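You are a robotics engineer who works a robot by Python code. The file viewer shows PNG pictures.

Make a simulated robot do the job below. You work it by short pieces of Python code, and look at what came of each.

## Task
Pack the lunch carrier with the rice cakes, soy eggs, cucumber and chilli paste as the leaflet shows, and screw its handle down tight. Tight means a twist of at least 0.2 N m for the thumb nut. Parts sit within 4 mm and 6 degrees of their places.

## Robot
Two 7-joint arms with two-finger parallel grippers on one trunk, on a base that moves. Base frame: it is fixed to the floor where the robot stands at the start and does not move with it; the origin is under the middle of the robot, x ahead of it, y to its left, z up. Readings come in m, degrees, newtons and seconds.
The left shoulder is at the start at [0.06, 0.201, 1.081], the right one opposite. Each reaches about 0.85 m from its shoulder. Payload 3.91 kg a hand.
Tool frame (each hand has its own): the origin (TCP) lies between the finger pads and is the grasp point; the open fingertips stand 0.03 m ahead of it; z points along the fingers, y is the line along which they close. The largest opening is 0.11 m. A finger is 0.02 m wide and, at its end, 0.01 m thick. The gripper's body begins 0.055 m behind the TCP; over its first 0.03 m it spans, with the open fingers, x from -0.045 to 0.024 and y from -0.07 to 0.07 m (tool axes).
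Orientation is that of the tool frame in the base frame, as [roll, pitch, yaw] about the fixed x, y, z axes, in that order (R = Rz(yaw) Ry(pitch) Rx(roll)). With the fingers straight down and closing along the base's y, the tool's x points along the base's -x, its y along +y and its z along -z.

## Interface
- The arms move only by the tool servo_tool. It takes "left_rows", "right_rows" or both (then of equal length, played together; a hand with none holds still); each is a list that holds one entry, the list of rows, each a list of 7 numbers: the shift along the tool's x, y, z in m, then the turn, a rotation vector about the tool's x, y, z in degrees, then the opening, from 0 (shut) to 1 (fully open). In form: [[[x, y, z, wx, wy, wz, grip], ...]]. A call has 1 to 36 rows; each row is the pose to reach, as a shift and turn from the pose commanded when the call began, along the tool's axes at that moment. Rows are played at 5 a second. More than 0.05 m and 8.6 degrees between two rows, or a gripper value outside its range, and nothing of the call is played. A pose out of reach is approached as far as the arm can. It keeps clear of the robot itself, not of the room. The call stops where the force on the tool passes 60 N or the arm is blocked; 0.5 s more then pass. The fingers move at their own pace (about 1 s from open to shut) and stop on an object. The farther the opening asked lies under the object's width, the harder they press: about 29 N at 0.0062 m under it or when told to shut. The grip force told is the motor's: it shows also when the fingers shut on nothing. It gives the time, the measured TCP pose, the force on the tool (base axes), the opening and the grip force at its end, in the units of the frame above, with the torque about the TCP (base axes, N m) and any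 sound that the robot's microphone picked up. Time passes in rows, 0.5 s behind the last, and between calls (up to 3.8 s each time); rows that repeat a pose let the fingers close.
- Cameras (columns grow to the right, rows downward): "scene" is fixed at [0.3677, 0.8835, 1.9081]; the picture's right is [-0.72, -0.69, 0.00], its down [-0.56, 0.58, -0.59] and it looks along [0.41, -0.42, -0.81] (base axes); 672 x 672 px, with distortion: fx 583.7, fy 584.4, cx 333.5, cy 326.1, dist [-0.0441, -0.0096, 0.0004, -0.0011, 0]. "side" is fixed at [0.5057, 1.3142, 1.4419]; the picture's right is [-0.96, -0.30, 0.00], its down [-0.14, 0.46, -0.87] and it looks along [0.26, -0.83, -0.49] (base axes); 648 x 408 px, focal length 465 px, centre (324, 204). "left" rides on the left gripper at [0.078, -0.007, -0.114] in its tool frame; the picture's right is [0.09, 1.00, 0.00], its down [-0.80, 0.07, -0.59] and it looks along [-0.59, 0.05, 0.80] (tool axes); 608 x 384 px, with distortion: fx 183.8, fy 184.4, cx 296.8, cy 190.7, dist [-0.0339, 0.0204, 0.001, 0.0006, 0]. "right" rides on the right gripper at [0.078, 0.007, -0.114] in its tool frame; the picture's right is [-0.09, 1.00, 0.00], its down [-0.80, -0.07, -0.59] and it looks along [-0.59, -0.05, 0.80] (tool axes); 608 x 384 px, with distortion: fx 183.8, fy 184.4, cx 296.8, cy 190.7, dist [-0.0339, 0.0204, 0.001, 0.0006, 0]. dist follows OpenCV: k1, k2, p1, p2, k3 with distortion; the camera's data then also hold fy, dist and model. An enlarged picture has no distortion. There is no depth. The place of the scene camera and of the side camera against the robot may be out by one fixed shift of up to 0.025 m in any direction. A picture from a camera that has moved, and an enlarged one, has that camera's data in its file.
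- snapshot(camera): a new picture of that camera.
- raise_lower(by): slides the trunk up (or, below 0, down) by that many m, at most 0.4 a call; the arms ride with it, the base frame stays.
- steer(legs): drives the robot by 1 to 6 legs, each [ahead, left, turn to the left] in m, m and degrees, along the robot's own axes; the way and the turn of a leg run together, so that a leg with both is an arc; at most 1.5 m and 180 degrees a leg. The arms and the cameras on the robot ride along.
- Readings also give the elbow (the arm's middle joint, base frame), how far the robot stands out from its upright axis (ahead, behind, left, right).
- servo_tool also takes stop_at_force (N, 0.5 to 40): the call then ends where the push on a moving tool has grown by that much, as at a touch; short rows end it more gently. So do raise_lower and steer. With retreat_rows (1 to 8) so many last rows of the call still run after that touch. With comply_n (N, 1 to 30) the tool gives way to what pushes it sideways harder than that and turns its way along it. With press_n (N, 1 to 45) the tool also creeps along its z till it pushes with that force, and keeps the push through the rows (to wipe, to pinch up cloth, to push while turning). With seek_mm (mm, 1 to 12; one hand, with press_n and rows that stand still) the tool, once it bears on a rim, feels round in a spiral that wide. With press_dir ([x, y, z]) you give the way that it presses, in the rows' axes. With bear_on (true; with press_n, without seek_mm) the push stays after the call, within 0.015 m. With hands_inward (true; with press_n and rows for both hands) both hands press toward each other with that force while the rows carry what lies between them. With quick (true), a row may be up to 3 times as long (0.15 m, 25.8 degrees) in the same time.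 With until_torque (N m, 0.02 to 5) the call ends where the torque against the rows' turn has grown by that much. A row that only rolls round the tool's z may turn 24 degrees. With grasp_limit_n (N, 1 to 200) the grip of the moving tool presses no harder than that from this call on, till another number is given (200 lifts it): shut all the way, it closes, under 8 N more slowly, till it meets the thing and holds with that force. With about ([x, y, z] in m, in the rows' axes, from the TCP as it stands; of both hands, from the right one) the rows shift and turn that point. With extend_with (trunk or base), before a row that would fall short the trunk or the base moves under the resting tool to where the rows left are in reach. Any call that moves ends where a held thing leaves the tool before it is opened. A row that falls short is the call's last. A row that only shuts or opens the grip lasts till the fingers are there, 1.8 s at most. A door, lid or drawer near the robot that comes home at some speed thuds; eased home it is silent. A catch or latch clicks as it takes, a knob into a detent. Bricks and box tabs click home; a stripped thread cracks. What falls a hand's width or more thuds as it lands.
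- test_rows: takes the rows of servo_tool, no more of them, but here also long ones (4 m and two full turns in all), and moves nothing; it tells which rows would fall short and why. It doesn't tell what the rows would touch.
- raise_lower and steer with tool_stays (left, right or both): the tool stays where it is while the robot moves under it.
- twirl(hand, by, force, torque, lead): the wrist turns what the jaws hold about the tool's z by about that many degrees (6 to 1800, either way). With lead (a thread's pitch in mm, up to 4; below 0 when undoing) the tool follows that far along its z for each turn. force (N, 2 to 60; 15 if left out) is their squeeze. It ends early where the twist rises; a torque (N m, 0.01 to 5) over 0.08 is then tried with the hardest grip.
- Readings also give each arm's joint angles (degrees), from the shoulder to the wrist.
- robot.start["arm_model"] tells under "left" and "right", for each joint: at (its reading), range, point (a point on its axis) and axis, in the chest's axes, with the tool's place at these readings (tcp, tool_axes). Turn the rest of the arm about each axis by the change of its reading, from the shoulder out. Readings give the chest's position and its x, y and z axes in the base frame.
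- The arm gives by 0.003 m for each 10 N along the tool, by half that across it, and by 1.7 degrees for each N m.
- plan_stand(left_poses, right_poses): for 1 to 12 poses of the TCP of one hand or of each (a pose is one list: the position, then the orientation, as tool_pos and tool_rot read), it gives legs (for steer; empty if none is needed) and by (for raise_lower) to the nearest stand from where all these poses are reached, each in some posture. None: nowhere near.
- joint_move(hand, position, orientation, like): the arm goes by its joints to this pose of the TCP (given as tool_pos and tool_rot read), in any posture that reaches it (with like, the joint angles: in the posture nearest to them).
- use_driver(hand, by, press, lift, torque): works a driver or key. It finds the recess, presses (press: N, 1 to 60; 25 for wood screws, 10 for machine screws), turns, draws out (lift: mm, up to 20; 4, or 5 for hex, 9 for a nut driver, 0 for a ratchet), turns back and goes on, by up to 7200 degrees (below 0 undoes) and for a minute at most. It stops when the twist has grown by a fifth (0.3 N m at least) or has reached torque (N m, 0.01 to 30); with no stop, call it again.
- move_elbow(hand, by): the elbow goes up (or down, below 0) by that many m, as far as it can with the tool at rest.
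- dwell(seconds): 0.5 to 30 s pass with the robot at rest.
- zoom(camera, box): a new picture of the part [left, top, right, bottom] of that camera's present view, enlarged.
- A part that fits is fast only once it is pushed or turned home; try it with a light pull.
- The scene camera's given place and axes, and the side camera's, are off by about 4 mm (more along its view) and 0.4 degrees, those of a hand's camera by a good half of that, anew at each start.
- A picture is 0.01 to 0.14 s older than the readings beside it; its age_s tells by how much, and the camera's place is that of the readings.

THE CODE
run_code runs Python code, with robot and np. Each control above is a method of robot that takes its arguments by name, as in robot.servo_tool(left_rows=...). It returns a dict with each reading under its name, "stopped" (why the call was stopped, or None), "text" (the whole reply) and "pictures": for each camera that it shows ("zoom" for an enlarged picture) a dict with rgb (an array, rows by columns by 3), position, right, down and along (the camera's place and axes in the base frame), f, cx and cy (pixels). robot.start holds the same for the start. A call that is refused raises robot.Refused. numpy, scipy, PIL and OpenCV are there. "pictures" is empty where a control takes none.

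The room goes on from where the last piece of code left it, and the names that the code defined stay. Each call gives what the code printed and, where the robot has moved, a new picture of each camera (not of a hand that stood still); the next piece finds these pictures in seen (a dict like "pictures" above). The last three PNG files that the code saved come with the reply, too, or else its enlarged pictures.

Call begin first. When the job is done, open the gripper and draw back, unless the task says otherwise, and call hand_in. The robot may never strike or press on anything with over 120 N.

Request:
begin()

```text
The code runs in /workdir/runs/start0.
time_s: 0.0
left_tool_pos: [0.3672, 0.2538, 1.1635]
left_tool_rot: [180.0, -0.1, -180.0]
left_force: [-0.2, 0.4, -0.2]
left_torque: [0.01, -0.01, 0.01]
left_finger_gap: 0.11
left_grasp_force: 0.0
left_joint angles: [-8.7, 0.3, 0.7, 98.8, -19.9, 84.7, 11.9]
left_elbow: [0.0624, 0.3177, 1.4008]
right_tool_pos: [0.3674, -0.0868, 1.1608]
right_tool_rot: [-180.0, -0.1, 180.0]
right_force: [0.2, -0.1, -0.1]
right_torque: [-0.01, -0.01, -0.02]
right_finger_gap: 0.1099
right_grasp_force: 0.1
right_joint angles: [-35.8, 12.5, -2.3, 96.4, -16.3, 82.7, 37.3]
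right_elbow: [0.1181, -0.2735, 1.4082]
trunk travel left (down, up): [-0.525, 0.065]
robot x, y, heading: [0.0001, 0.0016, -0.3]
stands out: [0.42, 0.287, 0.385, 0.346]
chest position: [0.0011, 0.0003, 1.0817]
chest axes: [[1.0, 0.0, -0.0012], [0.0, 1.0, -0.0003], [0.0012, 0.0003, 1.0]]
at 0 s; pictures: scene, right, left, side
```

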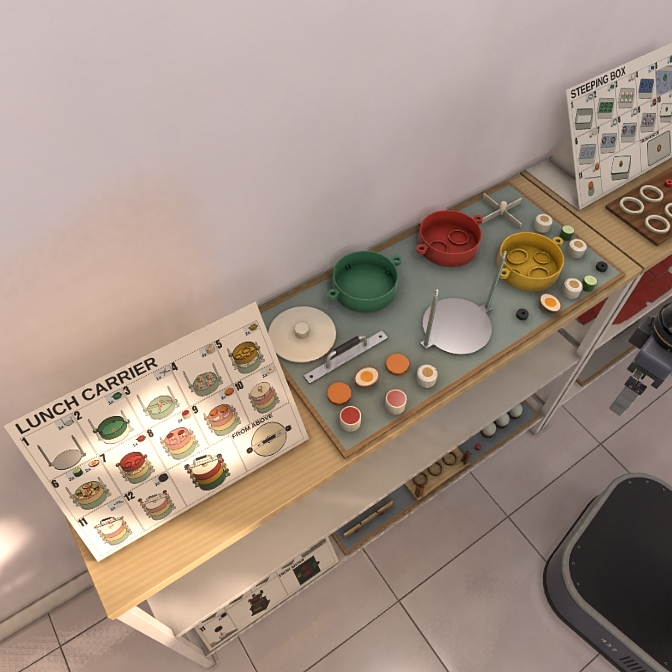

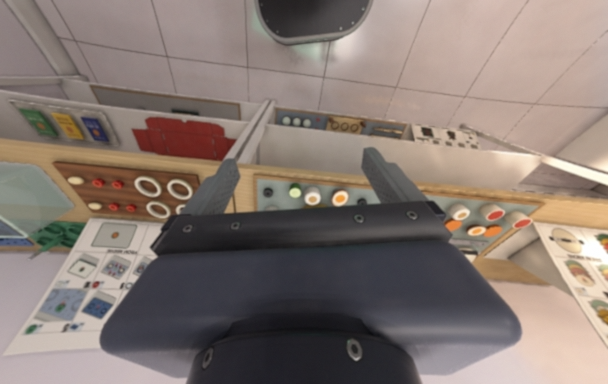

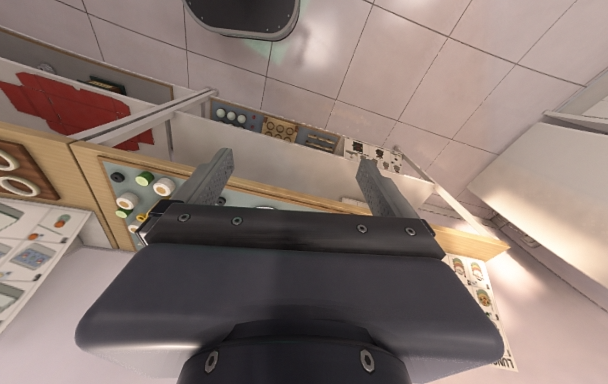

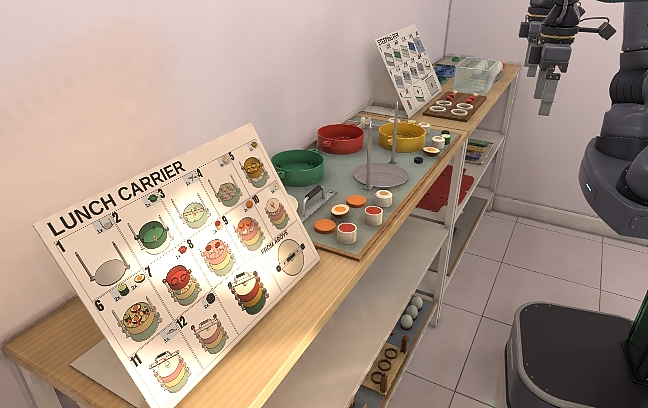

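```python
from PIL import Image
import cv2
def save(p,name): Image.fromarray(p['rgb']).save(name)
print(robot.start.keys())
for k,v in robot.start['pictures'].items(): print(k,{a:b for a,b in v.items() if a!='rgb'})
print(robot.start['arm_model'])
r=robot.zoom(camera='side',box=[30,110,330,408]); save(r['pictures']['zoom'],'a.png'); print(r['text'])
r=robot.zoom(camera='scene',box=[0,290,320,570]); save(r['pictures']['zoom'],'b.png')
r=robot.zoom(camera='scene',box=[260,160,640,470]); save(r['pictures']['zoom'],'c.png');print({a:b for a,b in r['pictures']['zoom'].items() if a!='rgb'})
```

```text
dict_keys(['stopped', 'text', 'time_s', 'left_tool_pos', 'left_tool_rot', 'left_force', 'left_torque', 'left_finger_gap', 'left_grasp_force', 'left_joint angles', 'left_elbow', 'right_tool_pos', 'right_tool_rot', 'right_force', 'right_torque', 'right_finger_gap', 'right_grasp_force', 'right_joint angles', 'right_elbow', 'trunk travel left (down, up)', 'robot x, y, heading', 'stands out', 'chest position', 'chest axes', 'pictures', 'arm_model'])
scene {'position': array([0.3677, 0.8835, 1.9081]), 'right': array([-0.7214, -0.6925,  0.    ]), 'down': array([-0.5598,  0.5832, -0.5886]), 'along': array([ 0.4076, -0.4246, -0.8084]), 'f': 583.7, 'cx': 333.5, 'cy': 326.1, 'fy': 584.4, 'dist': array([-0.0441, -0.0096,  0.0004, -0.0011,  0.    ]), 'model': 'radial', 'age_s': 0.108}
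right {'position': array([ 0.2909, -0.0803,  1.2748]), 'right': array([ 0.0884,  0.9961, -0.0018]), 'down': array([ 0.8011, -0.0701,  0.5943]), 'along': array([ 0.5919, -0.054 , -0.8042]), 'f': 183.8, 'cx': 296.8, 'cy': 190.7, 'fy': 184.4, 'dist': array([-0.0339,  0.0204,  0.001 ,  0.0006,  0.    ]), 'model': 'radial', 'age_s': 0.098}
left {'position': array([0.2907, 0.2474, 1.2775]), 'right': array([-8.830e-02,  9.961e-01,  3.000e-04]), 'down': array([0.8012, 0.0708, 0.5941]), 'along': array([ 0.5919,  0.0527, -0.8043]), 'f': 183.8, 'cx': 296.8, 'cy': 190.7, 'fy': 184.4, 'dist': array([-0.0339,  0.0204,  0.001 ,  0.0006,  0.    ]), 'model': 'radial', 'age_s': 0.123}
side {'position': array([0.5057, 1.3142, 1.4419]), 'right': array([-0.9555, -0.2951,  0.    ]), 'down': array([-0.1435,  0.4645, -0.8739]), 'along': array([ 0.2579, -0.835 , -0.4861]), 'f': 464.8, 'cx': 324.0, 'cy': 204.0, 'age_s': 0.128}
{'left': {'at': [-8.66, 0.26, 0.71, 98.79, -19.87, 84.68, 11.88], 'range': [[-129.0, 129.0], [-84.0, 118.0], [-147.0, 147.0], [2.0, 152.0], [-164.0, 164.0], [-115.0, 115.0], [-172.0, 172.0]], 'point': [[0.0589, 0.1459, -0.1508], [0.0587, 0.201, 0.0004], [0.059, 0.2357, 0.0957], [0.0598, 0.3166, 0.318], [0.1571, 0.2962, 0.3089], [0.3639, 0.2527, 0.2894], [0.364, 0.2527, 0.2194]], 'axis': [[-0.0011, 0.3426, 0.9395], [0.1509, 0.9288, -0.3385], [-0.0033, -0.3419, -0.9397], [0.1631, 0.9269, -0.3379], [-0.9745, 0.2049, 0.0915], [0.2058, 0.9786, 0.0006], [-0.0012, -0.0004, 1.0]], 'slides': [False, False, False, False, False, False, False], 'tcp': [0.3641, 0.2528, 0.0844], 'tool_axes': [[-1.0, -0.0001, -0.0012], [-0.0001, 1.0, 0.0004], [0.0012, 0.0004, -1.0]]}, 'right': {'at': [-35.79, 12.53, -2.25, 96.42, -16.25, 82.74, 37.27], 'range': [[-129.0, 129.0], [-84.0, 118.0], [-147.0, 147.0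], [2.0, 152.0], [-164.0, 164.0], [-115.0, 115.0], [-172.0, 172.0]], 'point': [[0.0589, -0.1465, -0.1509], [0.0587, -0.2018, 0.0002], [0.0764, -0.2237, 0.0976], [0.1178, -0.2747, 0.3249], [0.1966, -0.2148, 0.3124], [0.3642, -0.0873, 0.2859], [0.3642, -0.0873, 0.2159]], 'axis': [[0.0011, 0.3432, -0.9393], [-0.5852, 0.7619, 0.2777], [0.1749, -0.2159, 0.9607], [-0.5536, 0.7853, 0.2772], [0.7896, 0.6008, -0.1251], [-0.6056, 0.7958, -0.0005], [0.0013, 0.0004, -1.0]], 'slides': [False, False, False, False, False, False, False], 'tcp': [0.3644, -0.0872, 0.0809], 'tool_axes': [[-1.0, 0.0, -0.0013], [0.0, 1.0, 0.0004], [0.0013, 0.0004, -1.0]]}}
1.37 times; it has an f, cx and cy of its own
{'position': array([0.3677, 0.8835, 1.9081]), 'right': array([-0.7214, -0.6925,  0.    ]), 'down': array([-0.5598,  0.5832, -0.5886]), 'along': array([ 0.4076, -0.4246, -0.8084]), 'f': 1015.0, 'cx': 128.2, 'cy': 355.9, 'age_s': 0.108}
at 0 s; pictures: a.png, b.png, c.png
```

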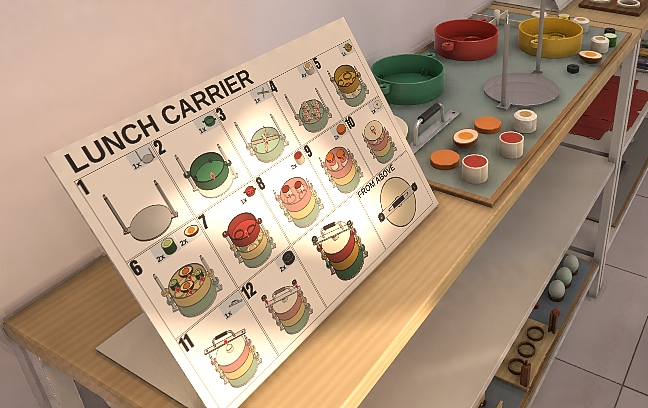

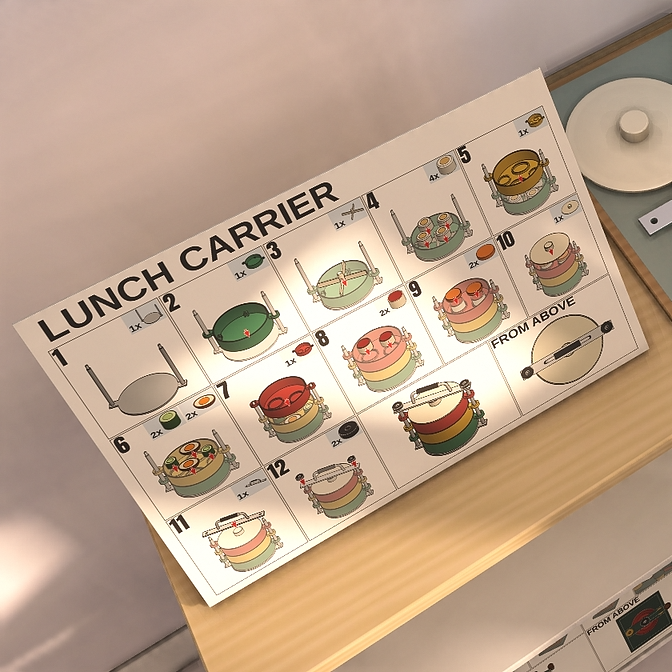

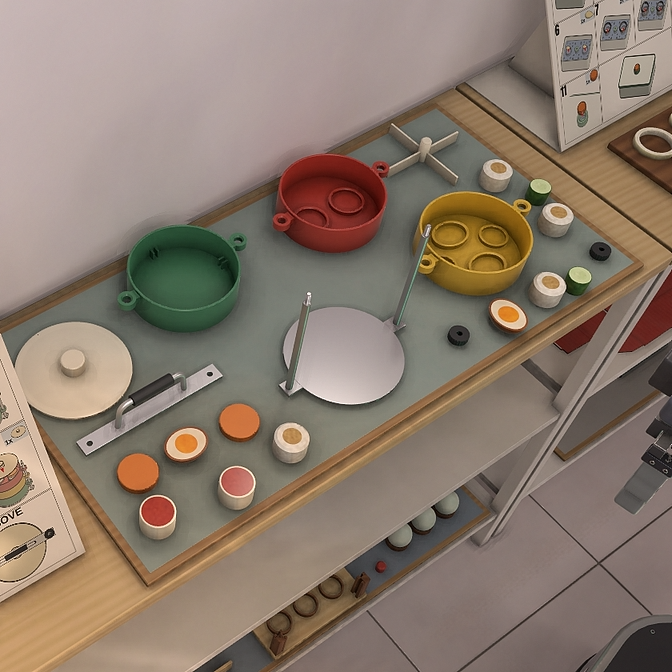

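```python
def Z(cam,box,name=None):
    r=robot.zoom(camera=cam,box=[int(b) for b in box]); p=r['pictures']['zoom']
    if name: save(p,name)
    return p
Z('scene',[10,385,140,515],'a.png');Z('scene',[130,345,230,445],'b.png');Z('scene',[195,320,295,420],'c.png')
```

```text
at 0 s; pictures: a.png, b.png, c.png
```

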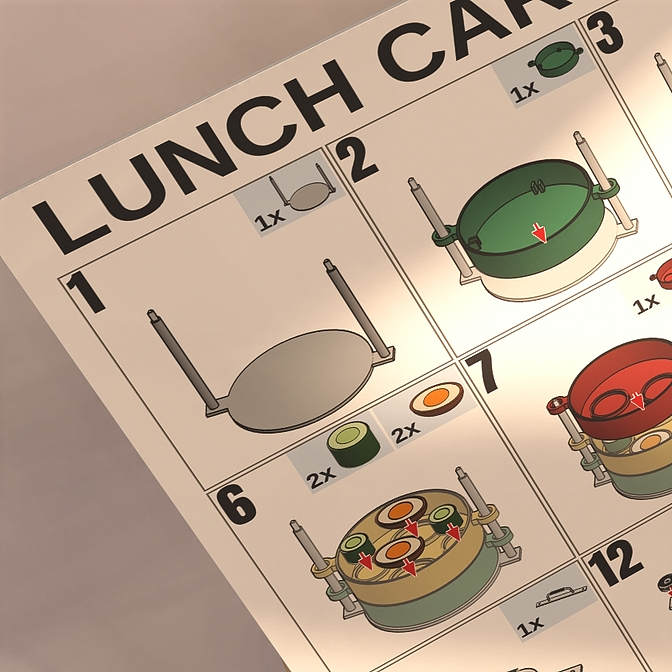

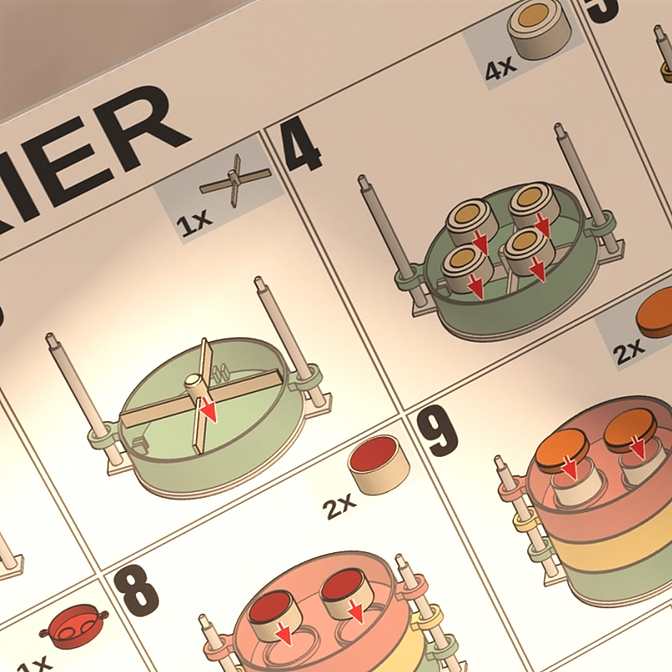

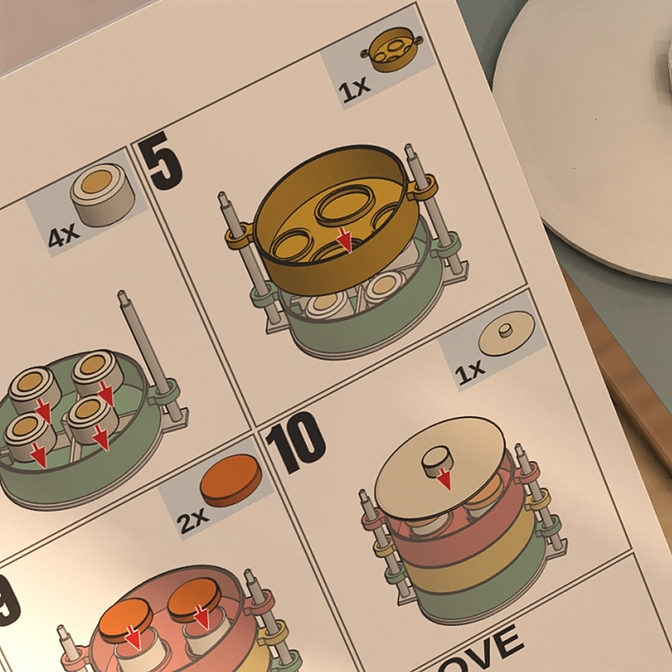

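```python
Z('scene',[60,440,165,545],'a.png');Z('scene',[145,395,250,500],'b.png');Z('scene',[215,375,315,475],'c.png')
```

```text
at 0 s; pictures: a.png, b.png, c.png
```

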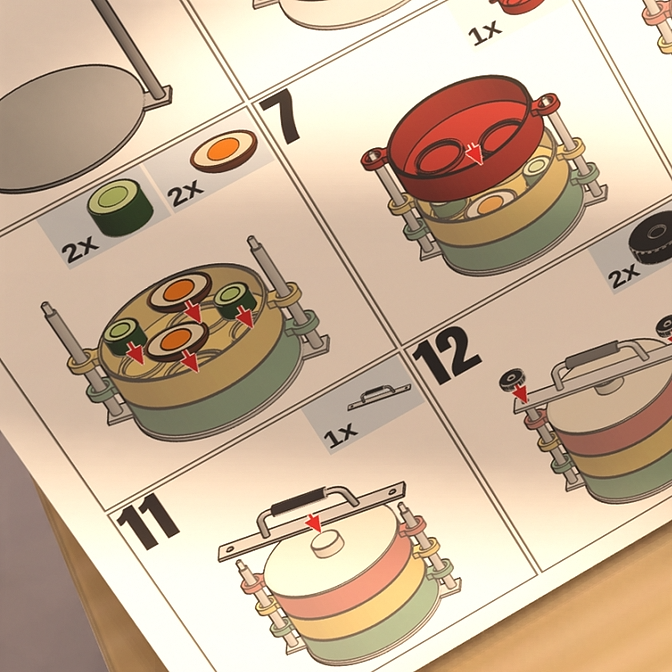

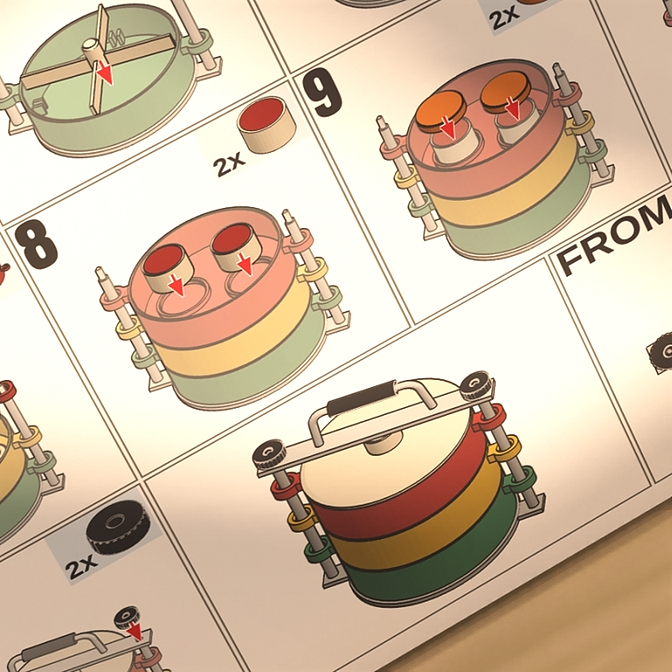

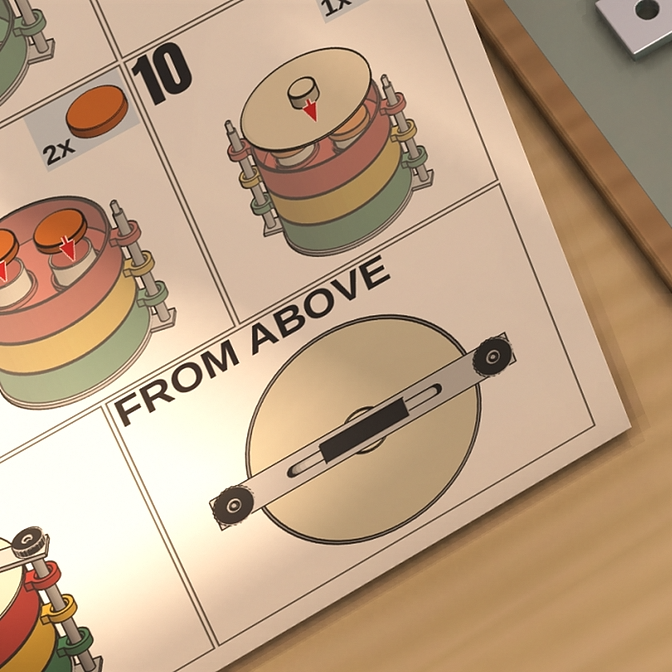

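```python
Z('scene',[320,235,420,335],'a.png');Z('scene',[410,180,530,300],'b.png');Z('scene',[490,200,620,330],'c.png')
```

```text
at 0 s; pictures: a.png, b.png, c.png
```

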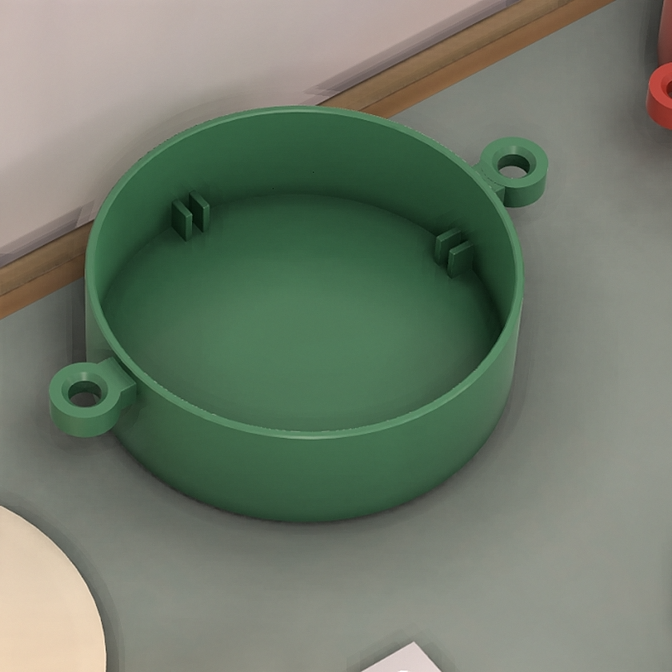

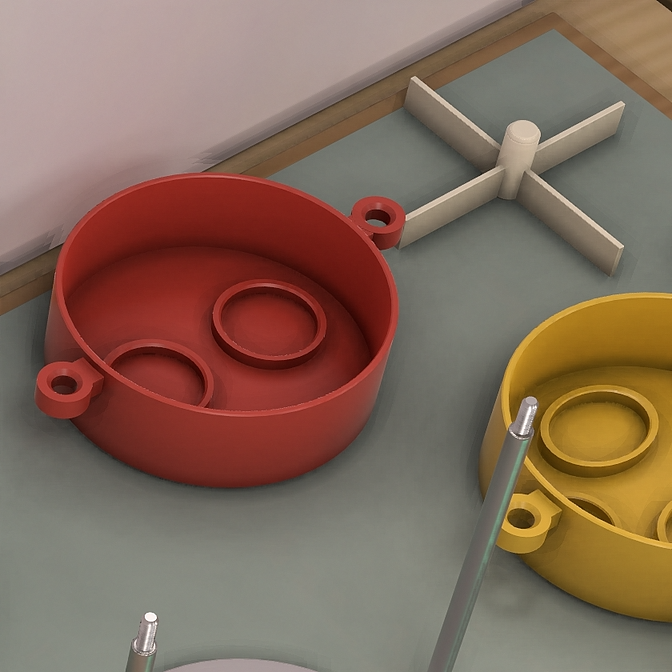

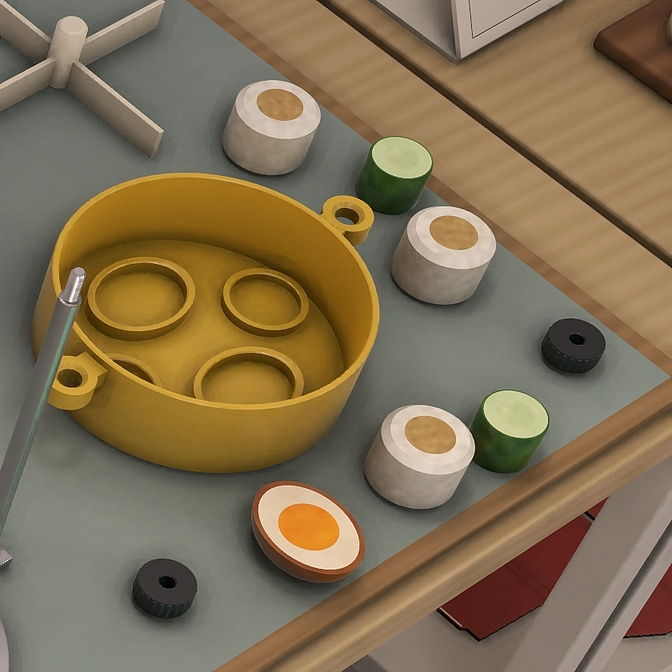

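```python
Z('scene',[400,240,520,360],'a.png');Z('scene',[320,330,445,445],'b.png');Z('scene',[265,285,395,395],'c.png')
```

```text
at 0 s; pictures: a.png, b.png, c.png
```

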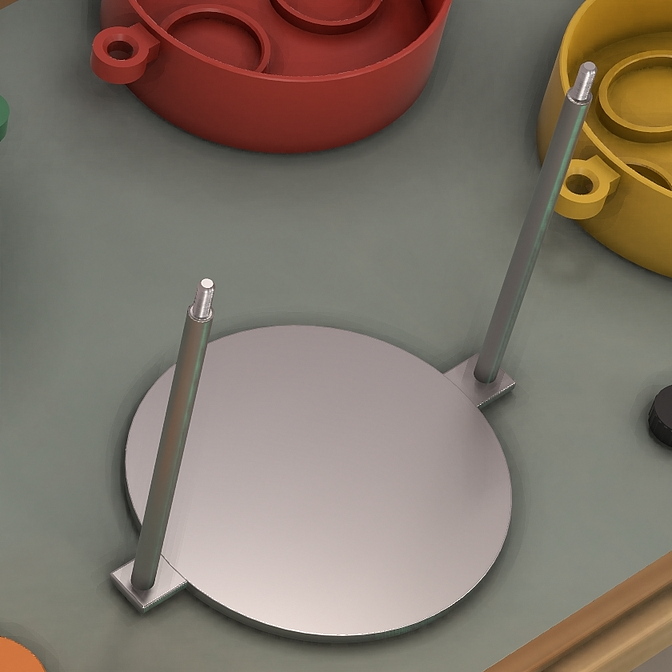

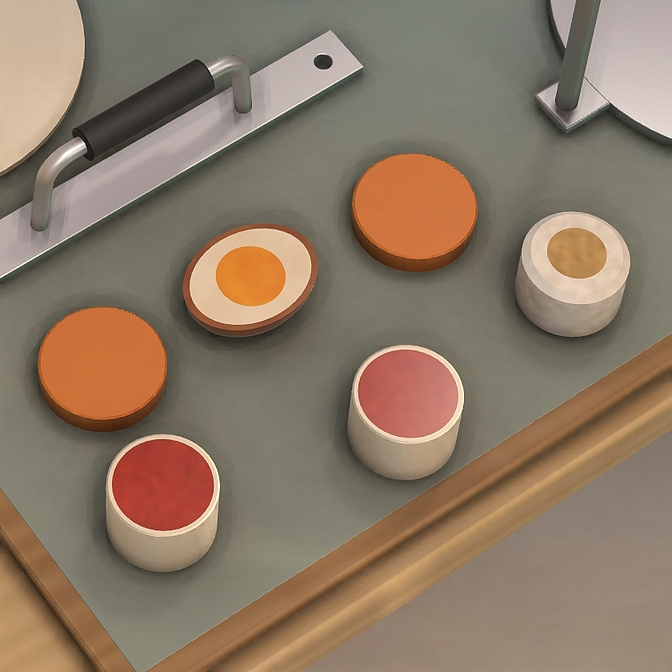

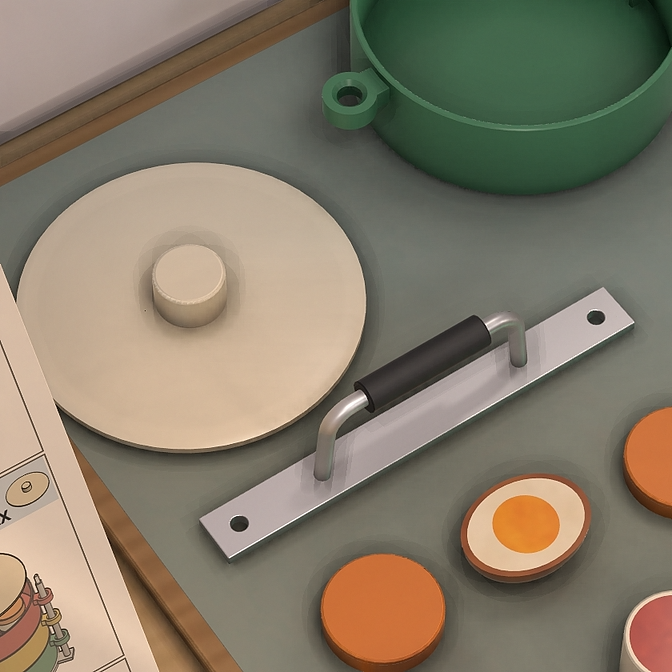

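```python
Z('side',[340,95,460,200],'a.png');Z('side',[270,160,400,255],'b.png');Z('side',[265,110,375,195],'c.png')
```

```text
at 0 s; pictures: a.png, b.png, c.png
```

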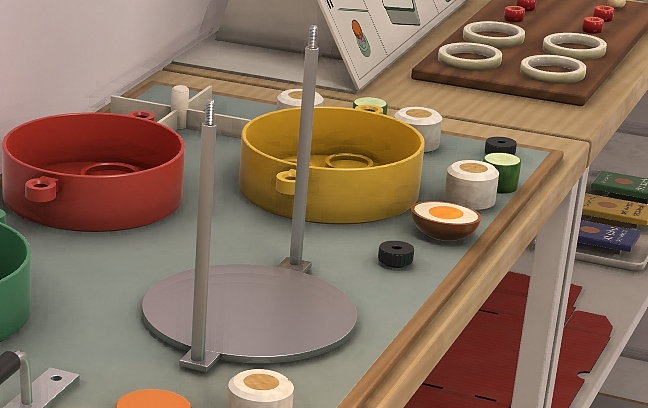

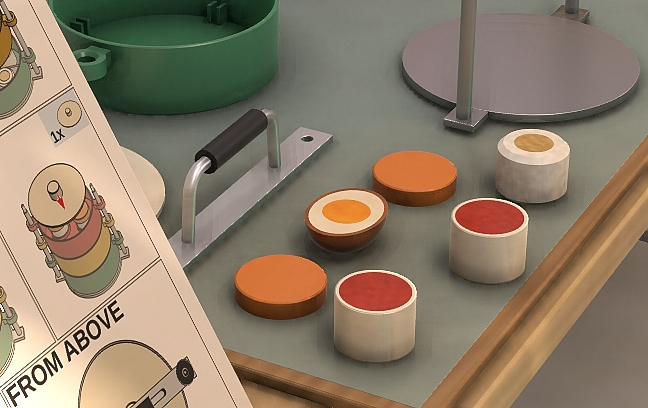

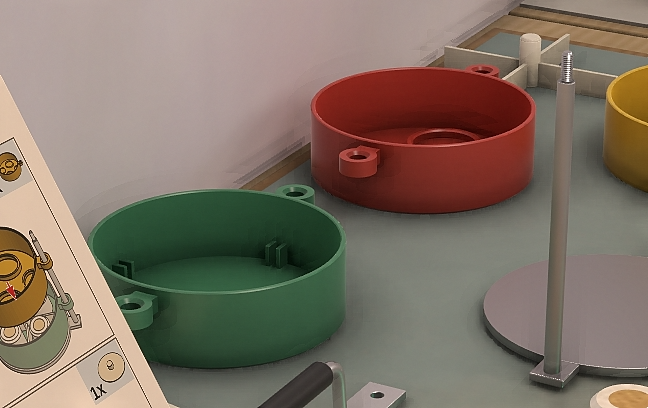

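```python
from scipy.spatial.transform import Rotation as Rot
from scipy.optimize import least_squares
np.set_printoptions(precision=4,suppress=True,linewidth=160)
def cK(p): return np.array([[p['f'],0,p['cx']],[0,p.get('fy',p['f']),p['cy']],[0,0,1.]])
def cR(p):
    M=np.array([p['right'],p['down'],p['along']]).T
    U,_,Vt=np.linalg.svd(M); return U@Vt
def ray(p,uv):
    uv=np.array(uv,float).reshape(-1,1,2)
    d=np.array(p['dist'],float) if 'dist' in p else np.zeros(5)
    n=cv2.undistortPointsIter(uv,cK(p),d,None,None,(3,50,1e-10)).reshape(-1,2)
    v=np.c_[n,np.ones(len(n))]@cR(p).T
    v/=np.linalg.norm(v,axis=1)[:,None]
    return v[0] if len(v)==1 else v
def proj(p,X):
    X=np.array(X,float); one=X.ndim==1
    c=(X.reshape(-1,3)-p['position'])@cR(p)
    d=np.array(p['dist'],float) if 'dist' in p else np.zeros(5)
    x=c[:,0]/c[:,2]; y=c[:,1]/c[:,2]; r2=x*x+y*y
    k=1+d[0]*r2+d[1]*r2*r2+d[4]*r2**3
    xd=x*k+2*d[2]*x*y+d[3]*(r2+2*x*x); yd=y*k+d[2]*(r2+2*y*y)+2*d[3]*x*y
    uv=np.c_[p['f']*xd+p['cx'],p.get('fy',p['f'])*yd+p['cy']]
    return uv[0] if one else uv
def onz(p,uv,z):
    v=ray(p,uv); t=(z-p['position'][2])/v[...,2]
    return p['position']+v*np.array(t)[...,None]
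def tri(obs):
    A=np.zeros((3,3));b=np.zeros(3)
    for p,uv in obs:
        v=ray(p,uv);M=np.eye(3)-np.outer(v,v);A+=M;b+=M@p['position']
    X=np.linalg.solve(A,b)
    e=[np.linalg.norm(np.cross(X-p['position'],ray(p,uv))) for p,uv in obs]
    return X,np.array(e)
S={}
S['green']=Z('scene',[320,235,420,335]);S['red']=Z('scene',[410,180,530,300]);S['yel']=Z('scene',[490,200,620,330])
S['base']=Z('scene',[400,240,520,360]);S['cups']=Z('scene',[320,330,445,445]);S['lid']=Z('scene',[265,285,395,395])
D={'a':Z('side',[340,95,460,200]),'b':Z('side',[270,160,400,255]),'c':Z('side',[265,110,375,195])}
pts={'rodL_top':[(S['base'],(207,284)),(D['a'],(210,101))],
'rodR_top':[(S['base'],(588,66)),(D['a'],(313,27))],
'rodL_sh':[(S['base'],(200,313)),(D['a'],(209,124))],
'rodR_sh':[(S['base'],(580,96)),(D['a'],(312,48))],
'rodL_b':[(S['base'],(143,583)),(D['a'],(198,358))],
'rodR_b':[(S['base'],(486,377)),(D['a'],(296,262))],
'gL':[(S['green'],(84,387)),(D['c'],(133,301))],
'gR':[(S['green'],(514,160)),(D['c'],(295,190))],
'rL':[(S['red'],(64,379)),(D['c'],(358,153))],
'rR':[(S['red'],(378,212)),(D['c'],(483,69))],
'div':[(S['red'],(522,130)),(D['c'],(530,36))],
'nut1':[(S['yel'],(167,581)),(D['a'],(397,247))],
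'nut2':[(S['yel'],(577,339)),(D['a'],(501,142))],
'egg1':[(S['yel'],(308,527)),(D['a'],(446,212))],
'egg2':[(S['cups'],(251,276)),(D['b'],(346,211))],
'cup1':[(S['cups'],(163,483)),(D['b'],(375,291))],
'cup2':[(S['cups'],(407,392)),(D['b'],(489,217))],
'cap1':[(S['cups'],(102,362)),(D['b'],(280,279))],
'cap2':[(S['cups'],(415,206)),(D['b'],(415,171))],
'rice1':[(S['cups'],(576,253)),(D['b'],(534,142))],
'rice2':[(S['yel'],(430,435)),(D['a'],(472,168))],
'rice3':[(S['yel'],(455,232)),(D['a'],(419,113))],
'rice4':[(S['yel'],(280,104)),(D['a'],(300,95))],
'cuc1':[(S['yel'],(516,414)),(D['a'],(502,158))],
'cuc2':[(S['yel'],(402,159)),(D['a'],(370,102))],
'hholeR':[(S['cups'],(323,61)),(D['b'],(307,139))],
}
P0={}
for k,o in pts.items():
    X,e=tri(o);P0[k]=X;print(k,X,e)
Z('scene',[260,160,640,470],'c.png');
```

```text
rodL_top [0.7124 0.2494 1.0697] [0.0043 0.0043]
rodR_top [0.6764 0.0775 1.0706] [0.0043 0.0043]
rodL_sh [0.7122 0.25   1.055 ] [0.0042 0.0042]
rodR_sh [0.6758 0.0772 1.0555] [0.0044 0.0044]
rodL_b [0.7121 0.2472 0.8894] [0.0043 0.0043]
rodR_b [0.6753 0.0758 0.8916] [0.0046 0.0046]
gL [0.9323 0.3034 0.9253] [0.0046 0.0046]
gR [0.8965 0.1306 0.9257] [0.0053 0.0053]
rL [0.8774 0.0636 0.9265] [0.0051 0.0051]
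rR [ 0.8407 -0.1093  0.9272] [0.0048 0.0048]
div [ 0.8286 -0.2037  0.9212] [0.0056 0.0056]
nut1 [0.6065 0.0393 0.8978] [0.0038 0.0038]
nut2 [ 0.5484 -0.212   0.8984] [0.0046 0.0046]
egg1 [ 0.5771 -0.0228  0.905 ] [0.004 0.004]
egg2 [0.7453 0.3973 0.8996] [0.0041 0.0041]
cup1 [0.7061 0.4877 0.9097] [0.0034 0.0034]
cup2 [0.6666 0.4001 0.9112] [0.0032 0.0032]
cap1 [0.7644 0.4583 0.8885] [0.004 0.004]
cap2 [0.7238 0.326  0.891 ] [0.004 0.004]
rice1 [0.6589 0.3126 0.9134] [0.0035 0.0035]
rice2 [ 0.5644 -0.0968  0.9152] [0.0047 0.0047]
rice3 [ 0.6199 -0.2147  0.9159] [0.0048 0.0048]
rice4 [ 0.7261 -0.2339  0.9149] [0.0054 0.0054]
cuc1 [ 0.5436 -0.1385  0.911 ] [0.0046 0.0046]
cuc2 [ 0.6653 -0.2467  0.9104] [0.0056 0.0056]
hholeR [0.7971 0.2958 0.8851] [0.0044 0.0044]
at 0 s; pictures: c.png
```

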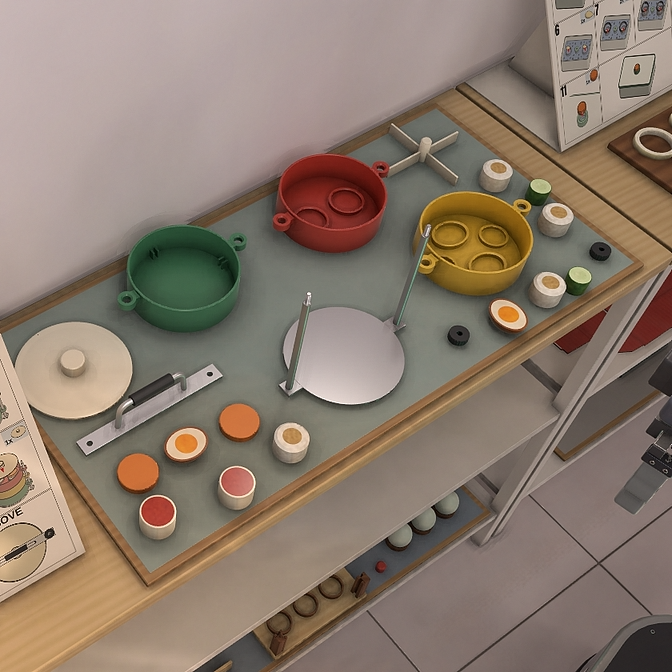

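```python
sc=robot.start['pictures']['scene'];sd=robot.start['pictures']['side']
Z('side',[480,0,648,130],'a.png');Z('scene',[570,300,672,430],'b.png')
for nm,uv,z in [('tray corner L',(346,456),0.883),('tray corner R',(626,274),0.883),('table edge L',(108,614),0.875),('table edge R',(640,268),0.875)]:
    print(nm,onz(sc,uv,z))
print(tri([(sc,(346,456)),(sd,(358,260))]))
for uv in [(545,580),(560,545),(590,500),(610,480)]:
    print([onz(sc,uv,z) for z in (0.15,0.25)])
for uv in [(505,385),(512,340),(518,310)]:
    print([onz(sd,uv,z) for z in (0.15,0.25)])
rp=robot.start['pictures']['right'];lp=robot.start['pictures']['left']
print(tri([(rp,(280,44)),(lp,(210,36))]),tri([(rp,(340,40)),(lp,(275,39))]))
def pose(p,yaw): return list(p)+[180,0,180+yaw]
L=[pose((0.85,0.23,0.93),-12),pose((0.85,0.23,1.15),-12),pose((0.9,0.39,0.92),-12),pose((0.706,0.488,0.92),-12),pose((0.63,0.176,1.15),-12),pose((0.69,0.16,0.93),-12)]
Rr=[pose((0.83,-0.2,0.93),-12),pose((0.83,-0.2,1.13),-12),pose((0.55,-0.21,0.92),-12),pose((0.69,0.16,0.93),-12),pose((0.69,0.16,1.15),-12)]
print(robot.plan_stand(left_poses=L,right_poses=Rr)['text'])
```

```text
tray corner L [0.6595 0.5457 0.883 ]
tray corner R [ 0.492  -0.2424  0.883 ]
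table edge L [0.7518 1.0147 0.875 ]
table edge R [ 0.4771 -0.2931  0.875 ]
(array([0.667 , 0.541 , 0.8697]), array([0.0037, 0.0037]))
[array([0.1941, 0.1882, 0.15  ]), array([0.204 , 0.2278, 0.25  ])]
[array([0.2153, 0.0728, 0.15  ]), array([0.224 , 0.1189, 0.25  ])]
[array([ 0.2194, -0.1107,  0.15  ]), array([ 0.2278, -0.0541,  0.25  ])]
[array([ 0.2053, -0.2125,  0.15  ]), array([ 0.2145, -0.1502,  0.25  ])]
[array([0.2399, 0.112 , 0.15  ]), array([0.2604, 0.2051, 0.25  ])]
[array([ 0.2087, -0.1111,  0.15  ]), array([ 0.2317, -0.0008,  0.25  ])]
[array([ 0.1784, -0.2921,  0.15  ]), array([ 0.2038, -0.1678,  0.25  ])]
(array([ 0.2432, -0.1562,  0.1902]), array([0.0064, 0.0064])) (array([0.2374, 0.1344, 0.1223]), array([0.0068, 0.0068]))
legs: None
by: None
at 0 s; pictures: scene, side, a.png, b.png
```

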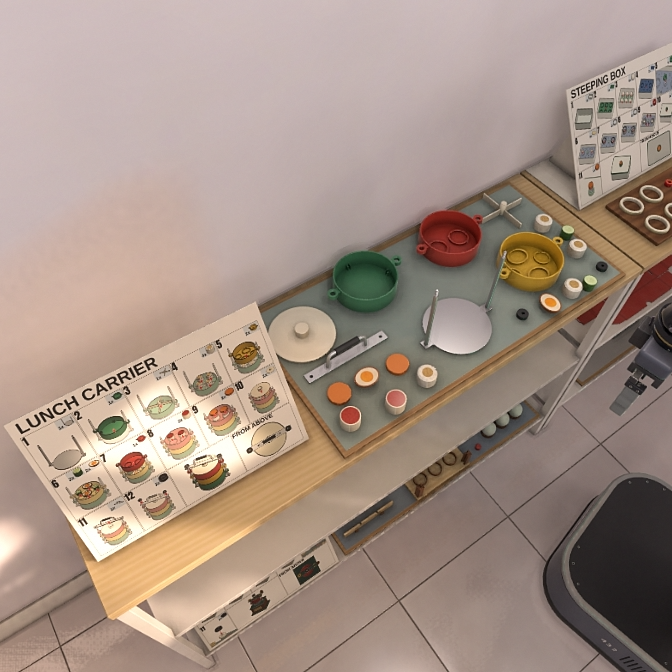

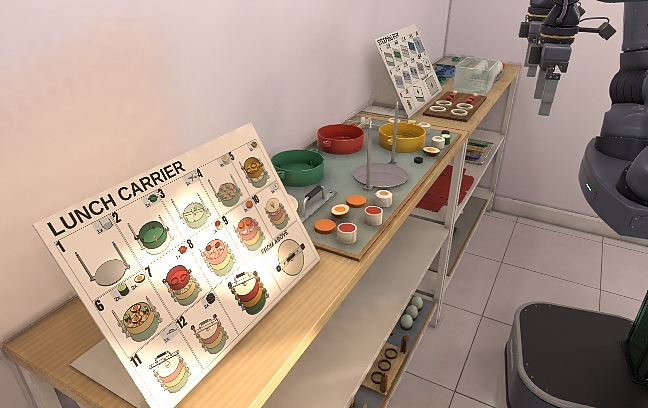

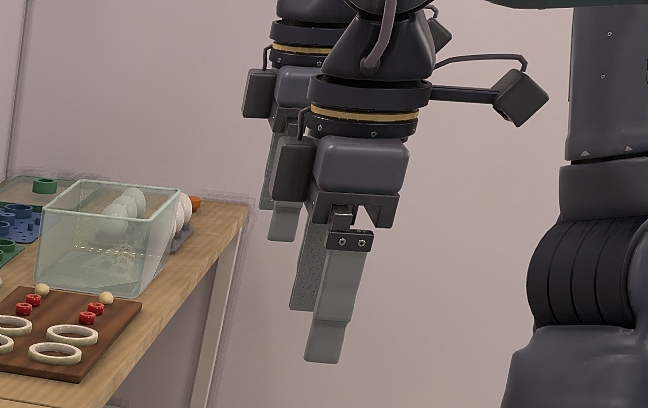

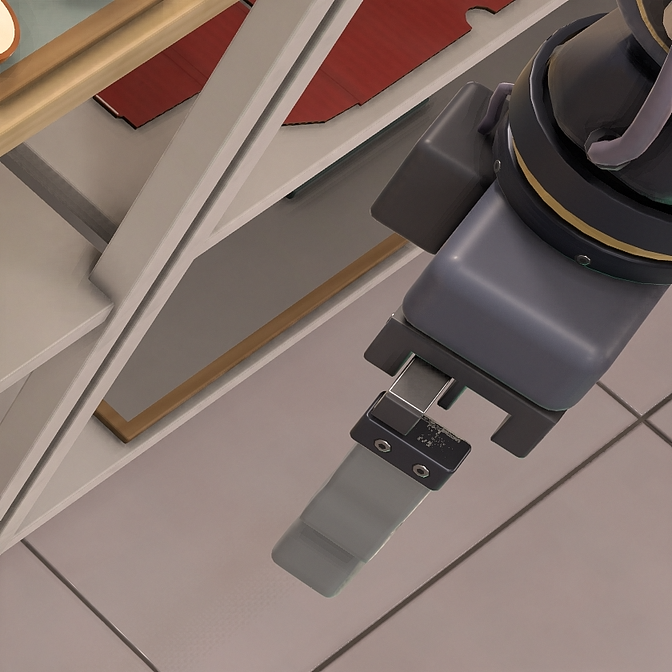

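```python
AM=robot.start['arm_model']
def fk_chest(hand,q,links=False):
    m=AM[hand];R=np.eye(3);t=np.zeros(3);pts=[]
    for i in range(7):
        a=np.array(m['axis'][i]);a=a/np.linalg.norm(a);p=np.array(m['point'][i])
        pts.append(R@p+t)
        Ri=Rot.from_rotvec(a*np.radians(q[i]-m['at'][i])).as_matrix()
        t=R@(p-Ri@p)+t;R=R@Ri
    T=R@np.array(m['tcp'])+t;Rt=R@np.array(m['tool_axes']).T
    return (T,Rt,np.array(pts)) if links else (T,Rt)
def Rdown(yaw,tilt=0):
    # yaw 0: tool x = -X, y=+Y, z=-Z ; tilt>0: fingers point away from the camera side
    return Rot.from_euler('z',yaw,degrees=True).as_matrix()@np.diag([-1.,1,-1])@Rot.from_euler('y',-tilt,degrees=True).as_matrix()
def ik(hand,p,R,q0=None,n=6):
    m=AM[hand];lo=np.array(m['range'])[:,0]+3;hi=np.array(m['range'])[:,1]-3
    best=None;rng=np.random.default_rng(0)
    for k in range(n):
        s=np.clip(np.array(m['at'] if q0 is None else q0,float)+(rng.normal(size=7)*35 if k else 0),lo+.1,hi-.1)
        def f(q):
            T,Rt=fk_chest(hand,q);return np.r_[(T-p)*100,Rot.from_matrix(R.T@Rt).as_rotvec()*20,(q-s)*1e-4]
        r=least_squares(f,s,bounds=(lo,hi),max_nfev=60)
        e=np.linalg.norm(r.fun[:6])
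        if best is None or e<best[0]: best=(e,r.x)
        if e<0.02: break
    return best
th=np.radians(-11.8);U=np.array([np.cos(th),np.sin(th),0]);V=np.array([-np.sin(th),np.cos(th),0])
C0=np.array([0.694,0.163,0])
for k,X in P0.items(): print(k,np.round([(X-C0)@U,(X-C0)@V,X[2]],3))
print(C0@U,C0@V)
for hand,u,v,z in [('left',0.137,0.098,0.93),('left',0.137,0.098,1.16),('left',0.155,0.264,0.93),('left',-0.055,0.32,0.93),('left',-0.07,0,0.93),('left',-0.07,0,1.16),('left',0,0,1.16),('right',0.207,-0.332,0.93),('right',0.207,-0.332,1.1),('right',0.13,-0.148,0.93),('right',-0.07,0,0.93),('right',-0.07,0,1.16),('right',-0.07,-0.4,0.92)]:
    for ch in (1.08,):
        e,q=ik(hand,np.array([u+0.425,v+0.05,z-ch]),Rdown(0));print(hand,u,v,z,round(e,3),np.round(q))
```

```text
rodL_top [0.    0.088 1.07 ]
rodR_top [ 0.    -0.087  1.071]
rodL_sh [0.    0.089 1.055]
rodR_sh [-0.    -0.088  1.056]
rodL_b [0.001 0.086 0.889]
rodR_b [-0.001 -0.089  0.892]
gL [0.205 0.186 0.925]
gR [0.205 0.01  0.926]
rL [ 0.2   -0.06   0.927]
rR [ 0.199 -0.237  0.927]
div [ 0.207 -0.331  0.921]
nut1 [-0.06  -0.139  0.898]
nut2 [-0.066 -0.397  0.898]
egg1 [-0.076 -0.206  0.905]
egg2 [0.002 0.24  0.9  ]
cup1 [-0.055  0.32   0.91 ]
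cup2 [-0.075  0.227  0.911]
cap1 [0.009 0.303 0.889]
cap2 [-0.004  0.166  0.891]
rice1 [-0.065  0.139  0.913]
rice2 [-0.074 -0.281  0.915]
rice3 [ 0.005 -0.385  0.916]
rice4 [ 0.113 -0.382  0.915]
cuc1 [-0.086 -0.326  0.911]
cuc2 [ 0.056 -0.407  0.91 ]
hholeR [0.074 0.151 0.885]
0.6460011113503976 0.30147564434635715
left 0.137 0.098 0.93 0.0 [ -9.  50.  -2.  77. -22.  58.  20.]
left 0.137 0.098 1.16 0.0 [-16.  39.   1.  53. -20.  93.  17.]
left 0.155 0.264 0.93 0.0 [  9.  48.  -1.  69. -21.  62.   0.]
left -0.055 0.32 0.93 0.0 [ 17.  19.  -8. 113. -24.  41.  -8.]
left -0.07 0 0.93 0.0 [-28.  35.   0. 118. -28.  41.  52.]
left -0.07 0 1.16 0.0 [-30.  16.  11.  95. -18.  83.  45.]
left 0 0 1.16 0.0 [-29.  25.   6.  83. -19.  85.  38.]
right 0.207 -0.332 0.93 0.0 [ -1.  58. -15.  53.  -8.  68.  -4.]
right 0.207 -0.332 1.1 0.0 [ -2.  51.  -6.  34. -15.  94.  -3.]
right 0.13 -0.148 0.93 0.0 [-16.  52.  -4.  77. -19.  58.  24.]
right -0.07 0 0.93 0.0 [-44.  45.  -4. 106. -18.  44.  55.]
right -0.07 0 1.16 0.0 [-47.  28.   1.  84. -14.  83.  52.]
right -0.07 -0.4 0.92 0.0 [  9.  19. -16. 118. -22.  37.  -7.]
at 0 s; pictures: none, as the robot has not moved
```

```python
r=robot.steer(legs=[[0,0,-11.8],[0,0.25,0],[0.17,0,0]]);print(r['text'])
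```

```text
time_s: 4.0
left_tool_pos: [0.6262, 0.3834, 1.1638]
left_tool_rot: [180.0, -0.2, 168.2]
left_force: [0.6, -0.1, 0.2]
left_torque: [-0.02, -0.01, 0.01]
left_finger_gap: 0.11
left_grasp_force: 0.0
left_joint angles: [-8.6, 0.3, 0.7, 98.7, -19.8, 84.8, 11.8]
left_elbow: [0.343, 0.5072, 1.3974]
right_tool_pos: [0.5578, 0.0489, 1.1601]
right_tool_rot: [-179.9, -0.3, 168.3]
right_force: [0.4, -0.1, 0.0]
right_torque: [0.0, 0.01, 0.03]
right_finger_gap: 0.1099
right_grasp_force: 0.1
right_joint angles: [-35.8, 12.6, -2.3, 96.4, -16.2, 82.8, 37.2]
right_elbow: [0.2798, -0.083, 1.4061]
trunk travel left (down, up): [-0.525, 0.065]
robot x, y, heading: [0.2147, 0.207, -11.8]
stands out: [0.421, 0.287, 0.385, 0.345]
chest position: [0.2165, 0.2088, 1.0806]
chest axes: [[0.9792, -0.203, -0.0017], [0.203, 0.9792, -0.0004], [0.0017, 0.0, 1.0]]
at 4 s; pictures: scene, right, left, side
```

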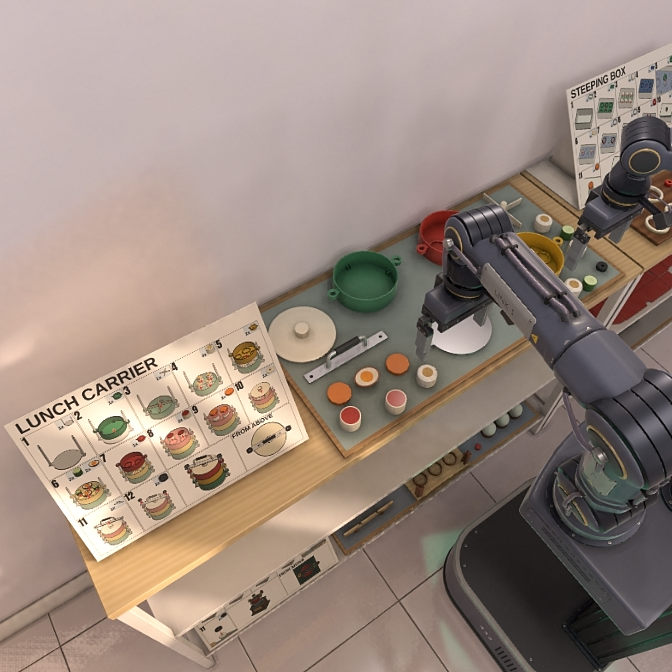

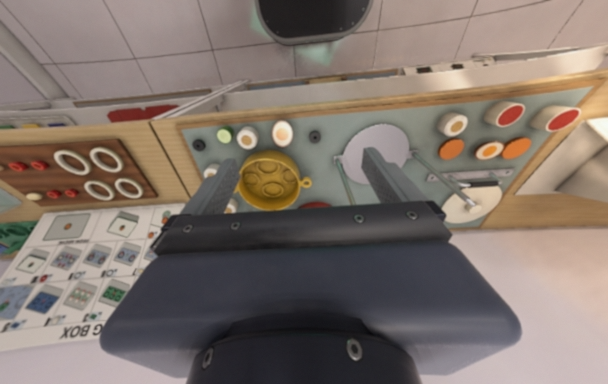

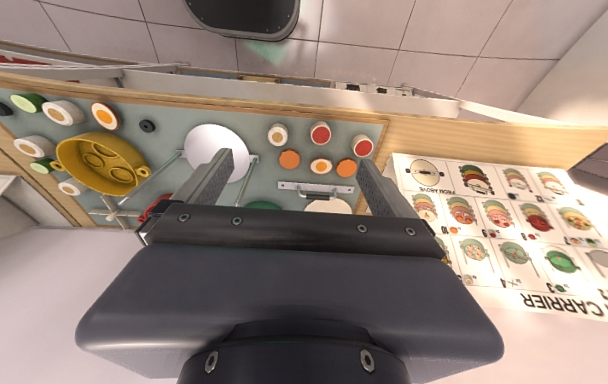

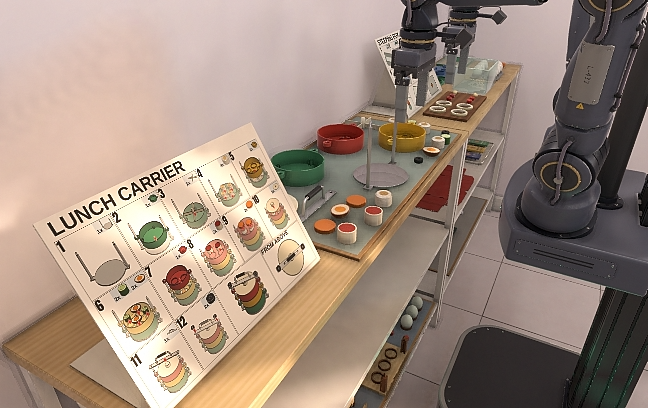

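```python
lp=seen['left'];rp=seen['right']
for nm,a,b in [('nut1',(147,126),(315,137)),('rice1',(277,136),(457,126)),('cup2',(321,134),(510,115)),('egg1',(104,117),(282,133))]:
    X,e=tri([(lp,a),(rp,b)]);print(nm,X,e,X-P0[nm])
for uv in [(200,98),(350,111)]: print('edge',onz(lp,uv,0.875)@U)
print('robot u',np.array([0.2147,0.207,0])@U)
print('base front',onz(lp,(250,39),0.15)@U,onz(lp,(250,39),0.25)@U)
for uv in [(500,225),(505,200),(503,255)]:
    v=ray(seen['side'],uv);p=seen['side']['position']
    for vv in (0.3,0.45):
        t=(vv-p@V)/(v@V);X=p+t*v;print('torso',round(X@U,3),round(X[2],3))
```

```text
nut1 [0.6258 0.0682 0.8943] [0. 0.] [ 0.0193  0.0289 -0.0035]
rice1 [0.6732 0.337  0.9163] [0.001 0.001] [0.0143 0.0244 0.0029]
cup2 [0.68   0.4251 0.9149] [0.0011 0.0011] [0.0134 0.025  0.0037]
egg1 [0.5963 0.0056 0.905 ] [0.0019 0.0019] [ 0.0192  0.0284 -0.0001]
edge 0.5393016206960696
edge 0.5371903723550696
robot u 0.16783214563588317
base front 0.4047829504766007 0.4093991276956181
torso 0.322 0.825
torso 0.308 0.91
torso 0.323 0.897
torso 0.309 0.972
torso 0.299 0.741
torso 0.289 0.837
at 4 s; pictures: none, as the robot has not moved
```

```python
r=robot.steer(legs=[[0.065,0.03,0]]);print(r['text'])
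LAST=r
def Rof(rot): return Rot.from_euler('xyz',rot,degrees=True).as_matrix()
def state():
    global LAST
    LAST=robot.dwell(seconds=0.5);return LAST
r=robot.test_rows(left_rows=[[[0,0,0.01,0,0,0,1]]]);print(r['text'],list(r.keys()))
r=robot.snapshot(camera='left');print(r['text'],list(r.keys()))
r=robot.zoom(camera='left',box=[150,60,450,250]);print(r['text'],list(r.keys()));save(r['pictures']['zoom'],'a.png')
r=robot.zoom(camera='right',box=[150,60,450,250]);print(r['text'],list(r.keys()));save(r['pictures']['zoom'],'b.png')
print({a:b for a,b in r['pictures']['zoom'].items() if a!='rgb'})
```

```text
time_s: 5.6
left_tool_pos: [0.6953, 0.3997, 1.164]
left_tool_rot: [180.0, -0.1, 168.2]
left_force: [-0.6, 0.9, 0.0]
left_torque: [-0.02, 0.02, 0.0]
left_finger_gap: 0.11
left_grasp_force: 0.1
left_joint angles: [-8.6, 0.3, 0.7, 98.7, -19.8, 84.7, 11.8]
left_elbow: [0.4115, 0.5225, 1.3976]
right_tool_pos: [0.6258, 0.0659, 1.16]
right_tool_rot: [-179.9, -0.2, 168.3]
right_force: [-0.4, -0.1, 0.3]
right_torque: [-0.02, 0.04, 0.01]
right_finger_gap: 0.1099
right_grasp_force: 0.1
right_joint angles: [-35.8, 12.6, -2.2, 96.4, -16.2, 82.8, 37.3]
right_elbow: [0.3466, -0.0656, 1.4079]
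trunk travel left (down, up): [-0.525, 0.065]
robot x, y, heading: [0.2828, 0.2219, -11.7]
stands out: [0.42, 0.287, 0.385, 0.346]
chest position: [0.2868, 0.2248, 1.081]
chest axes: [[0.9792, -0.203, -0.001], [0.203, 0.9792, -0.0003], [0.001, 0.0001, 1.0]]
every row is in reach ['stopped', 'text', 'every row is in reach', 'pictures']
taken ['stopped', 'text', 'taken', 'pictures']
2.00 times; it has an f, cx and cy of its own ['stopped', 'text', '2.00 times; it has an f, cx and cy of its own', 'pictures']
2.00 times; it has an f, cx and cy of its own ['stopped', 'text', '2.00 times; it has an f, cx and cy of its own', 'pictures']
{'position': array([0.5534, 0.0888, 1.2748]), 'right': array([ 0.2884,  0.9575, -0.0011]), 'down': array([ 0.771 , -0.2316,  0.5932]), 'along': array([ 0.5677, -0.172 , -0.8051]), 'f': 367.1, 'cx': 297.8, 'cy': 264.3, 'age_s': 0.115}
at 6 s; pictures: scene, right, left, side, a.png, b.png
```

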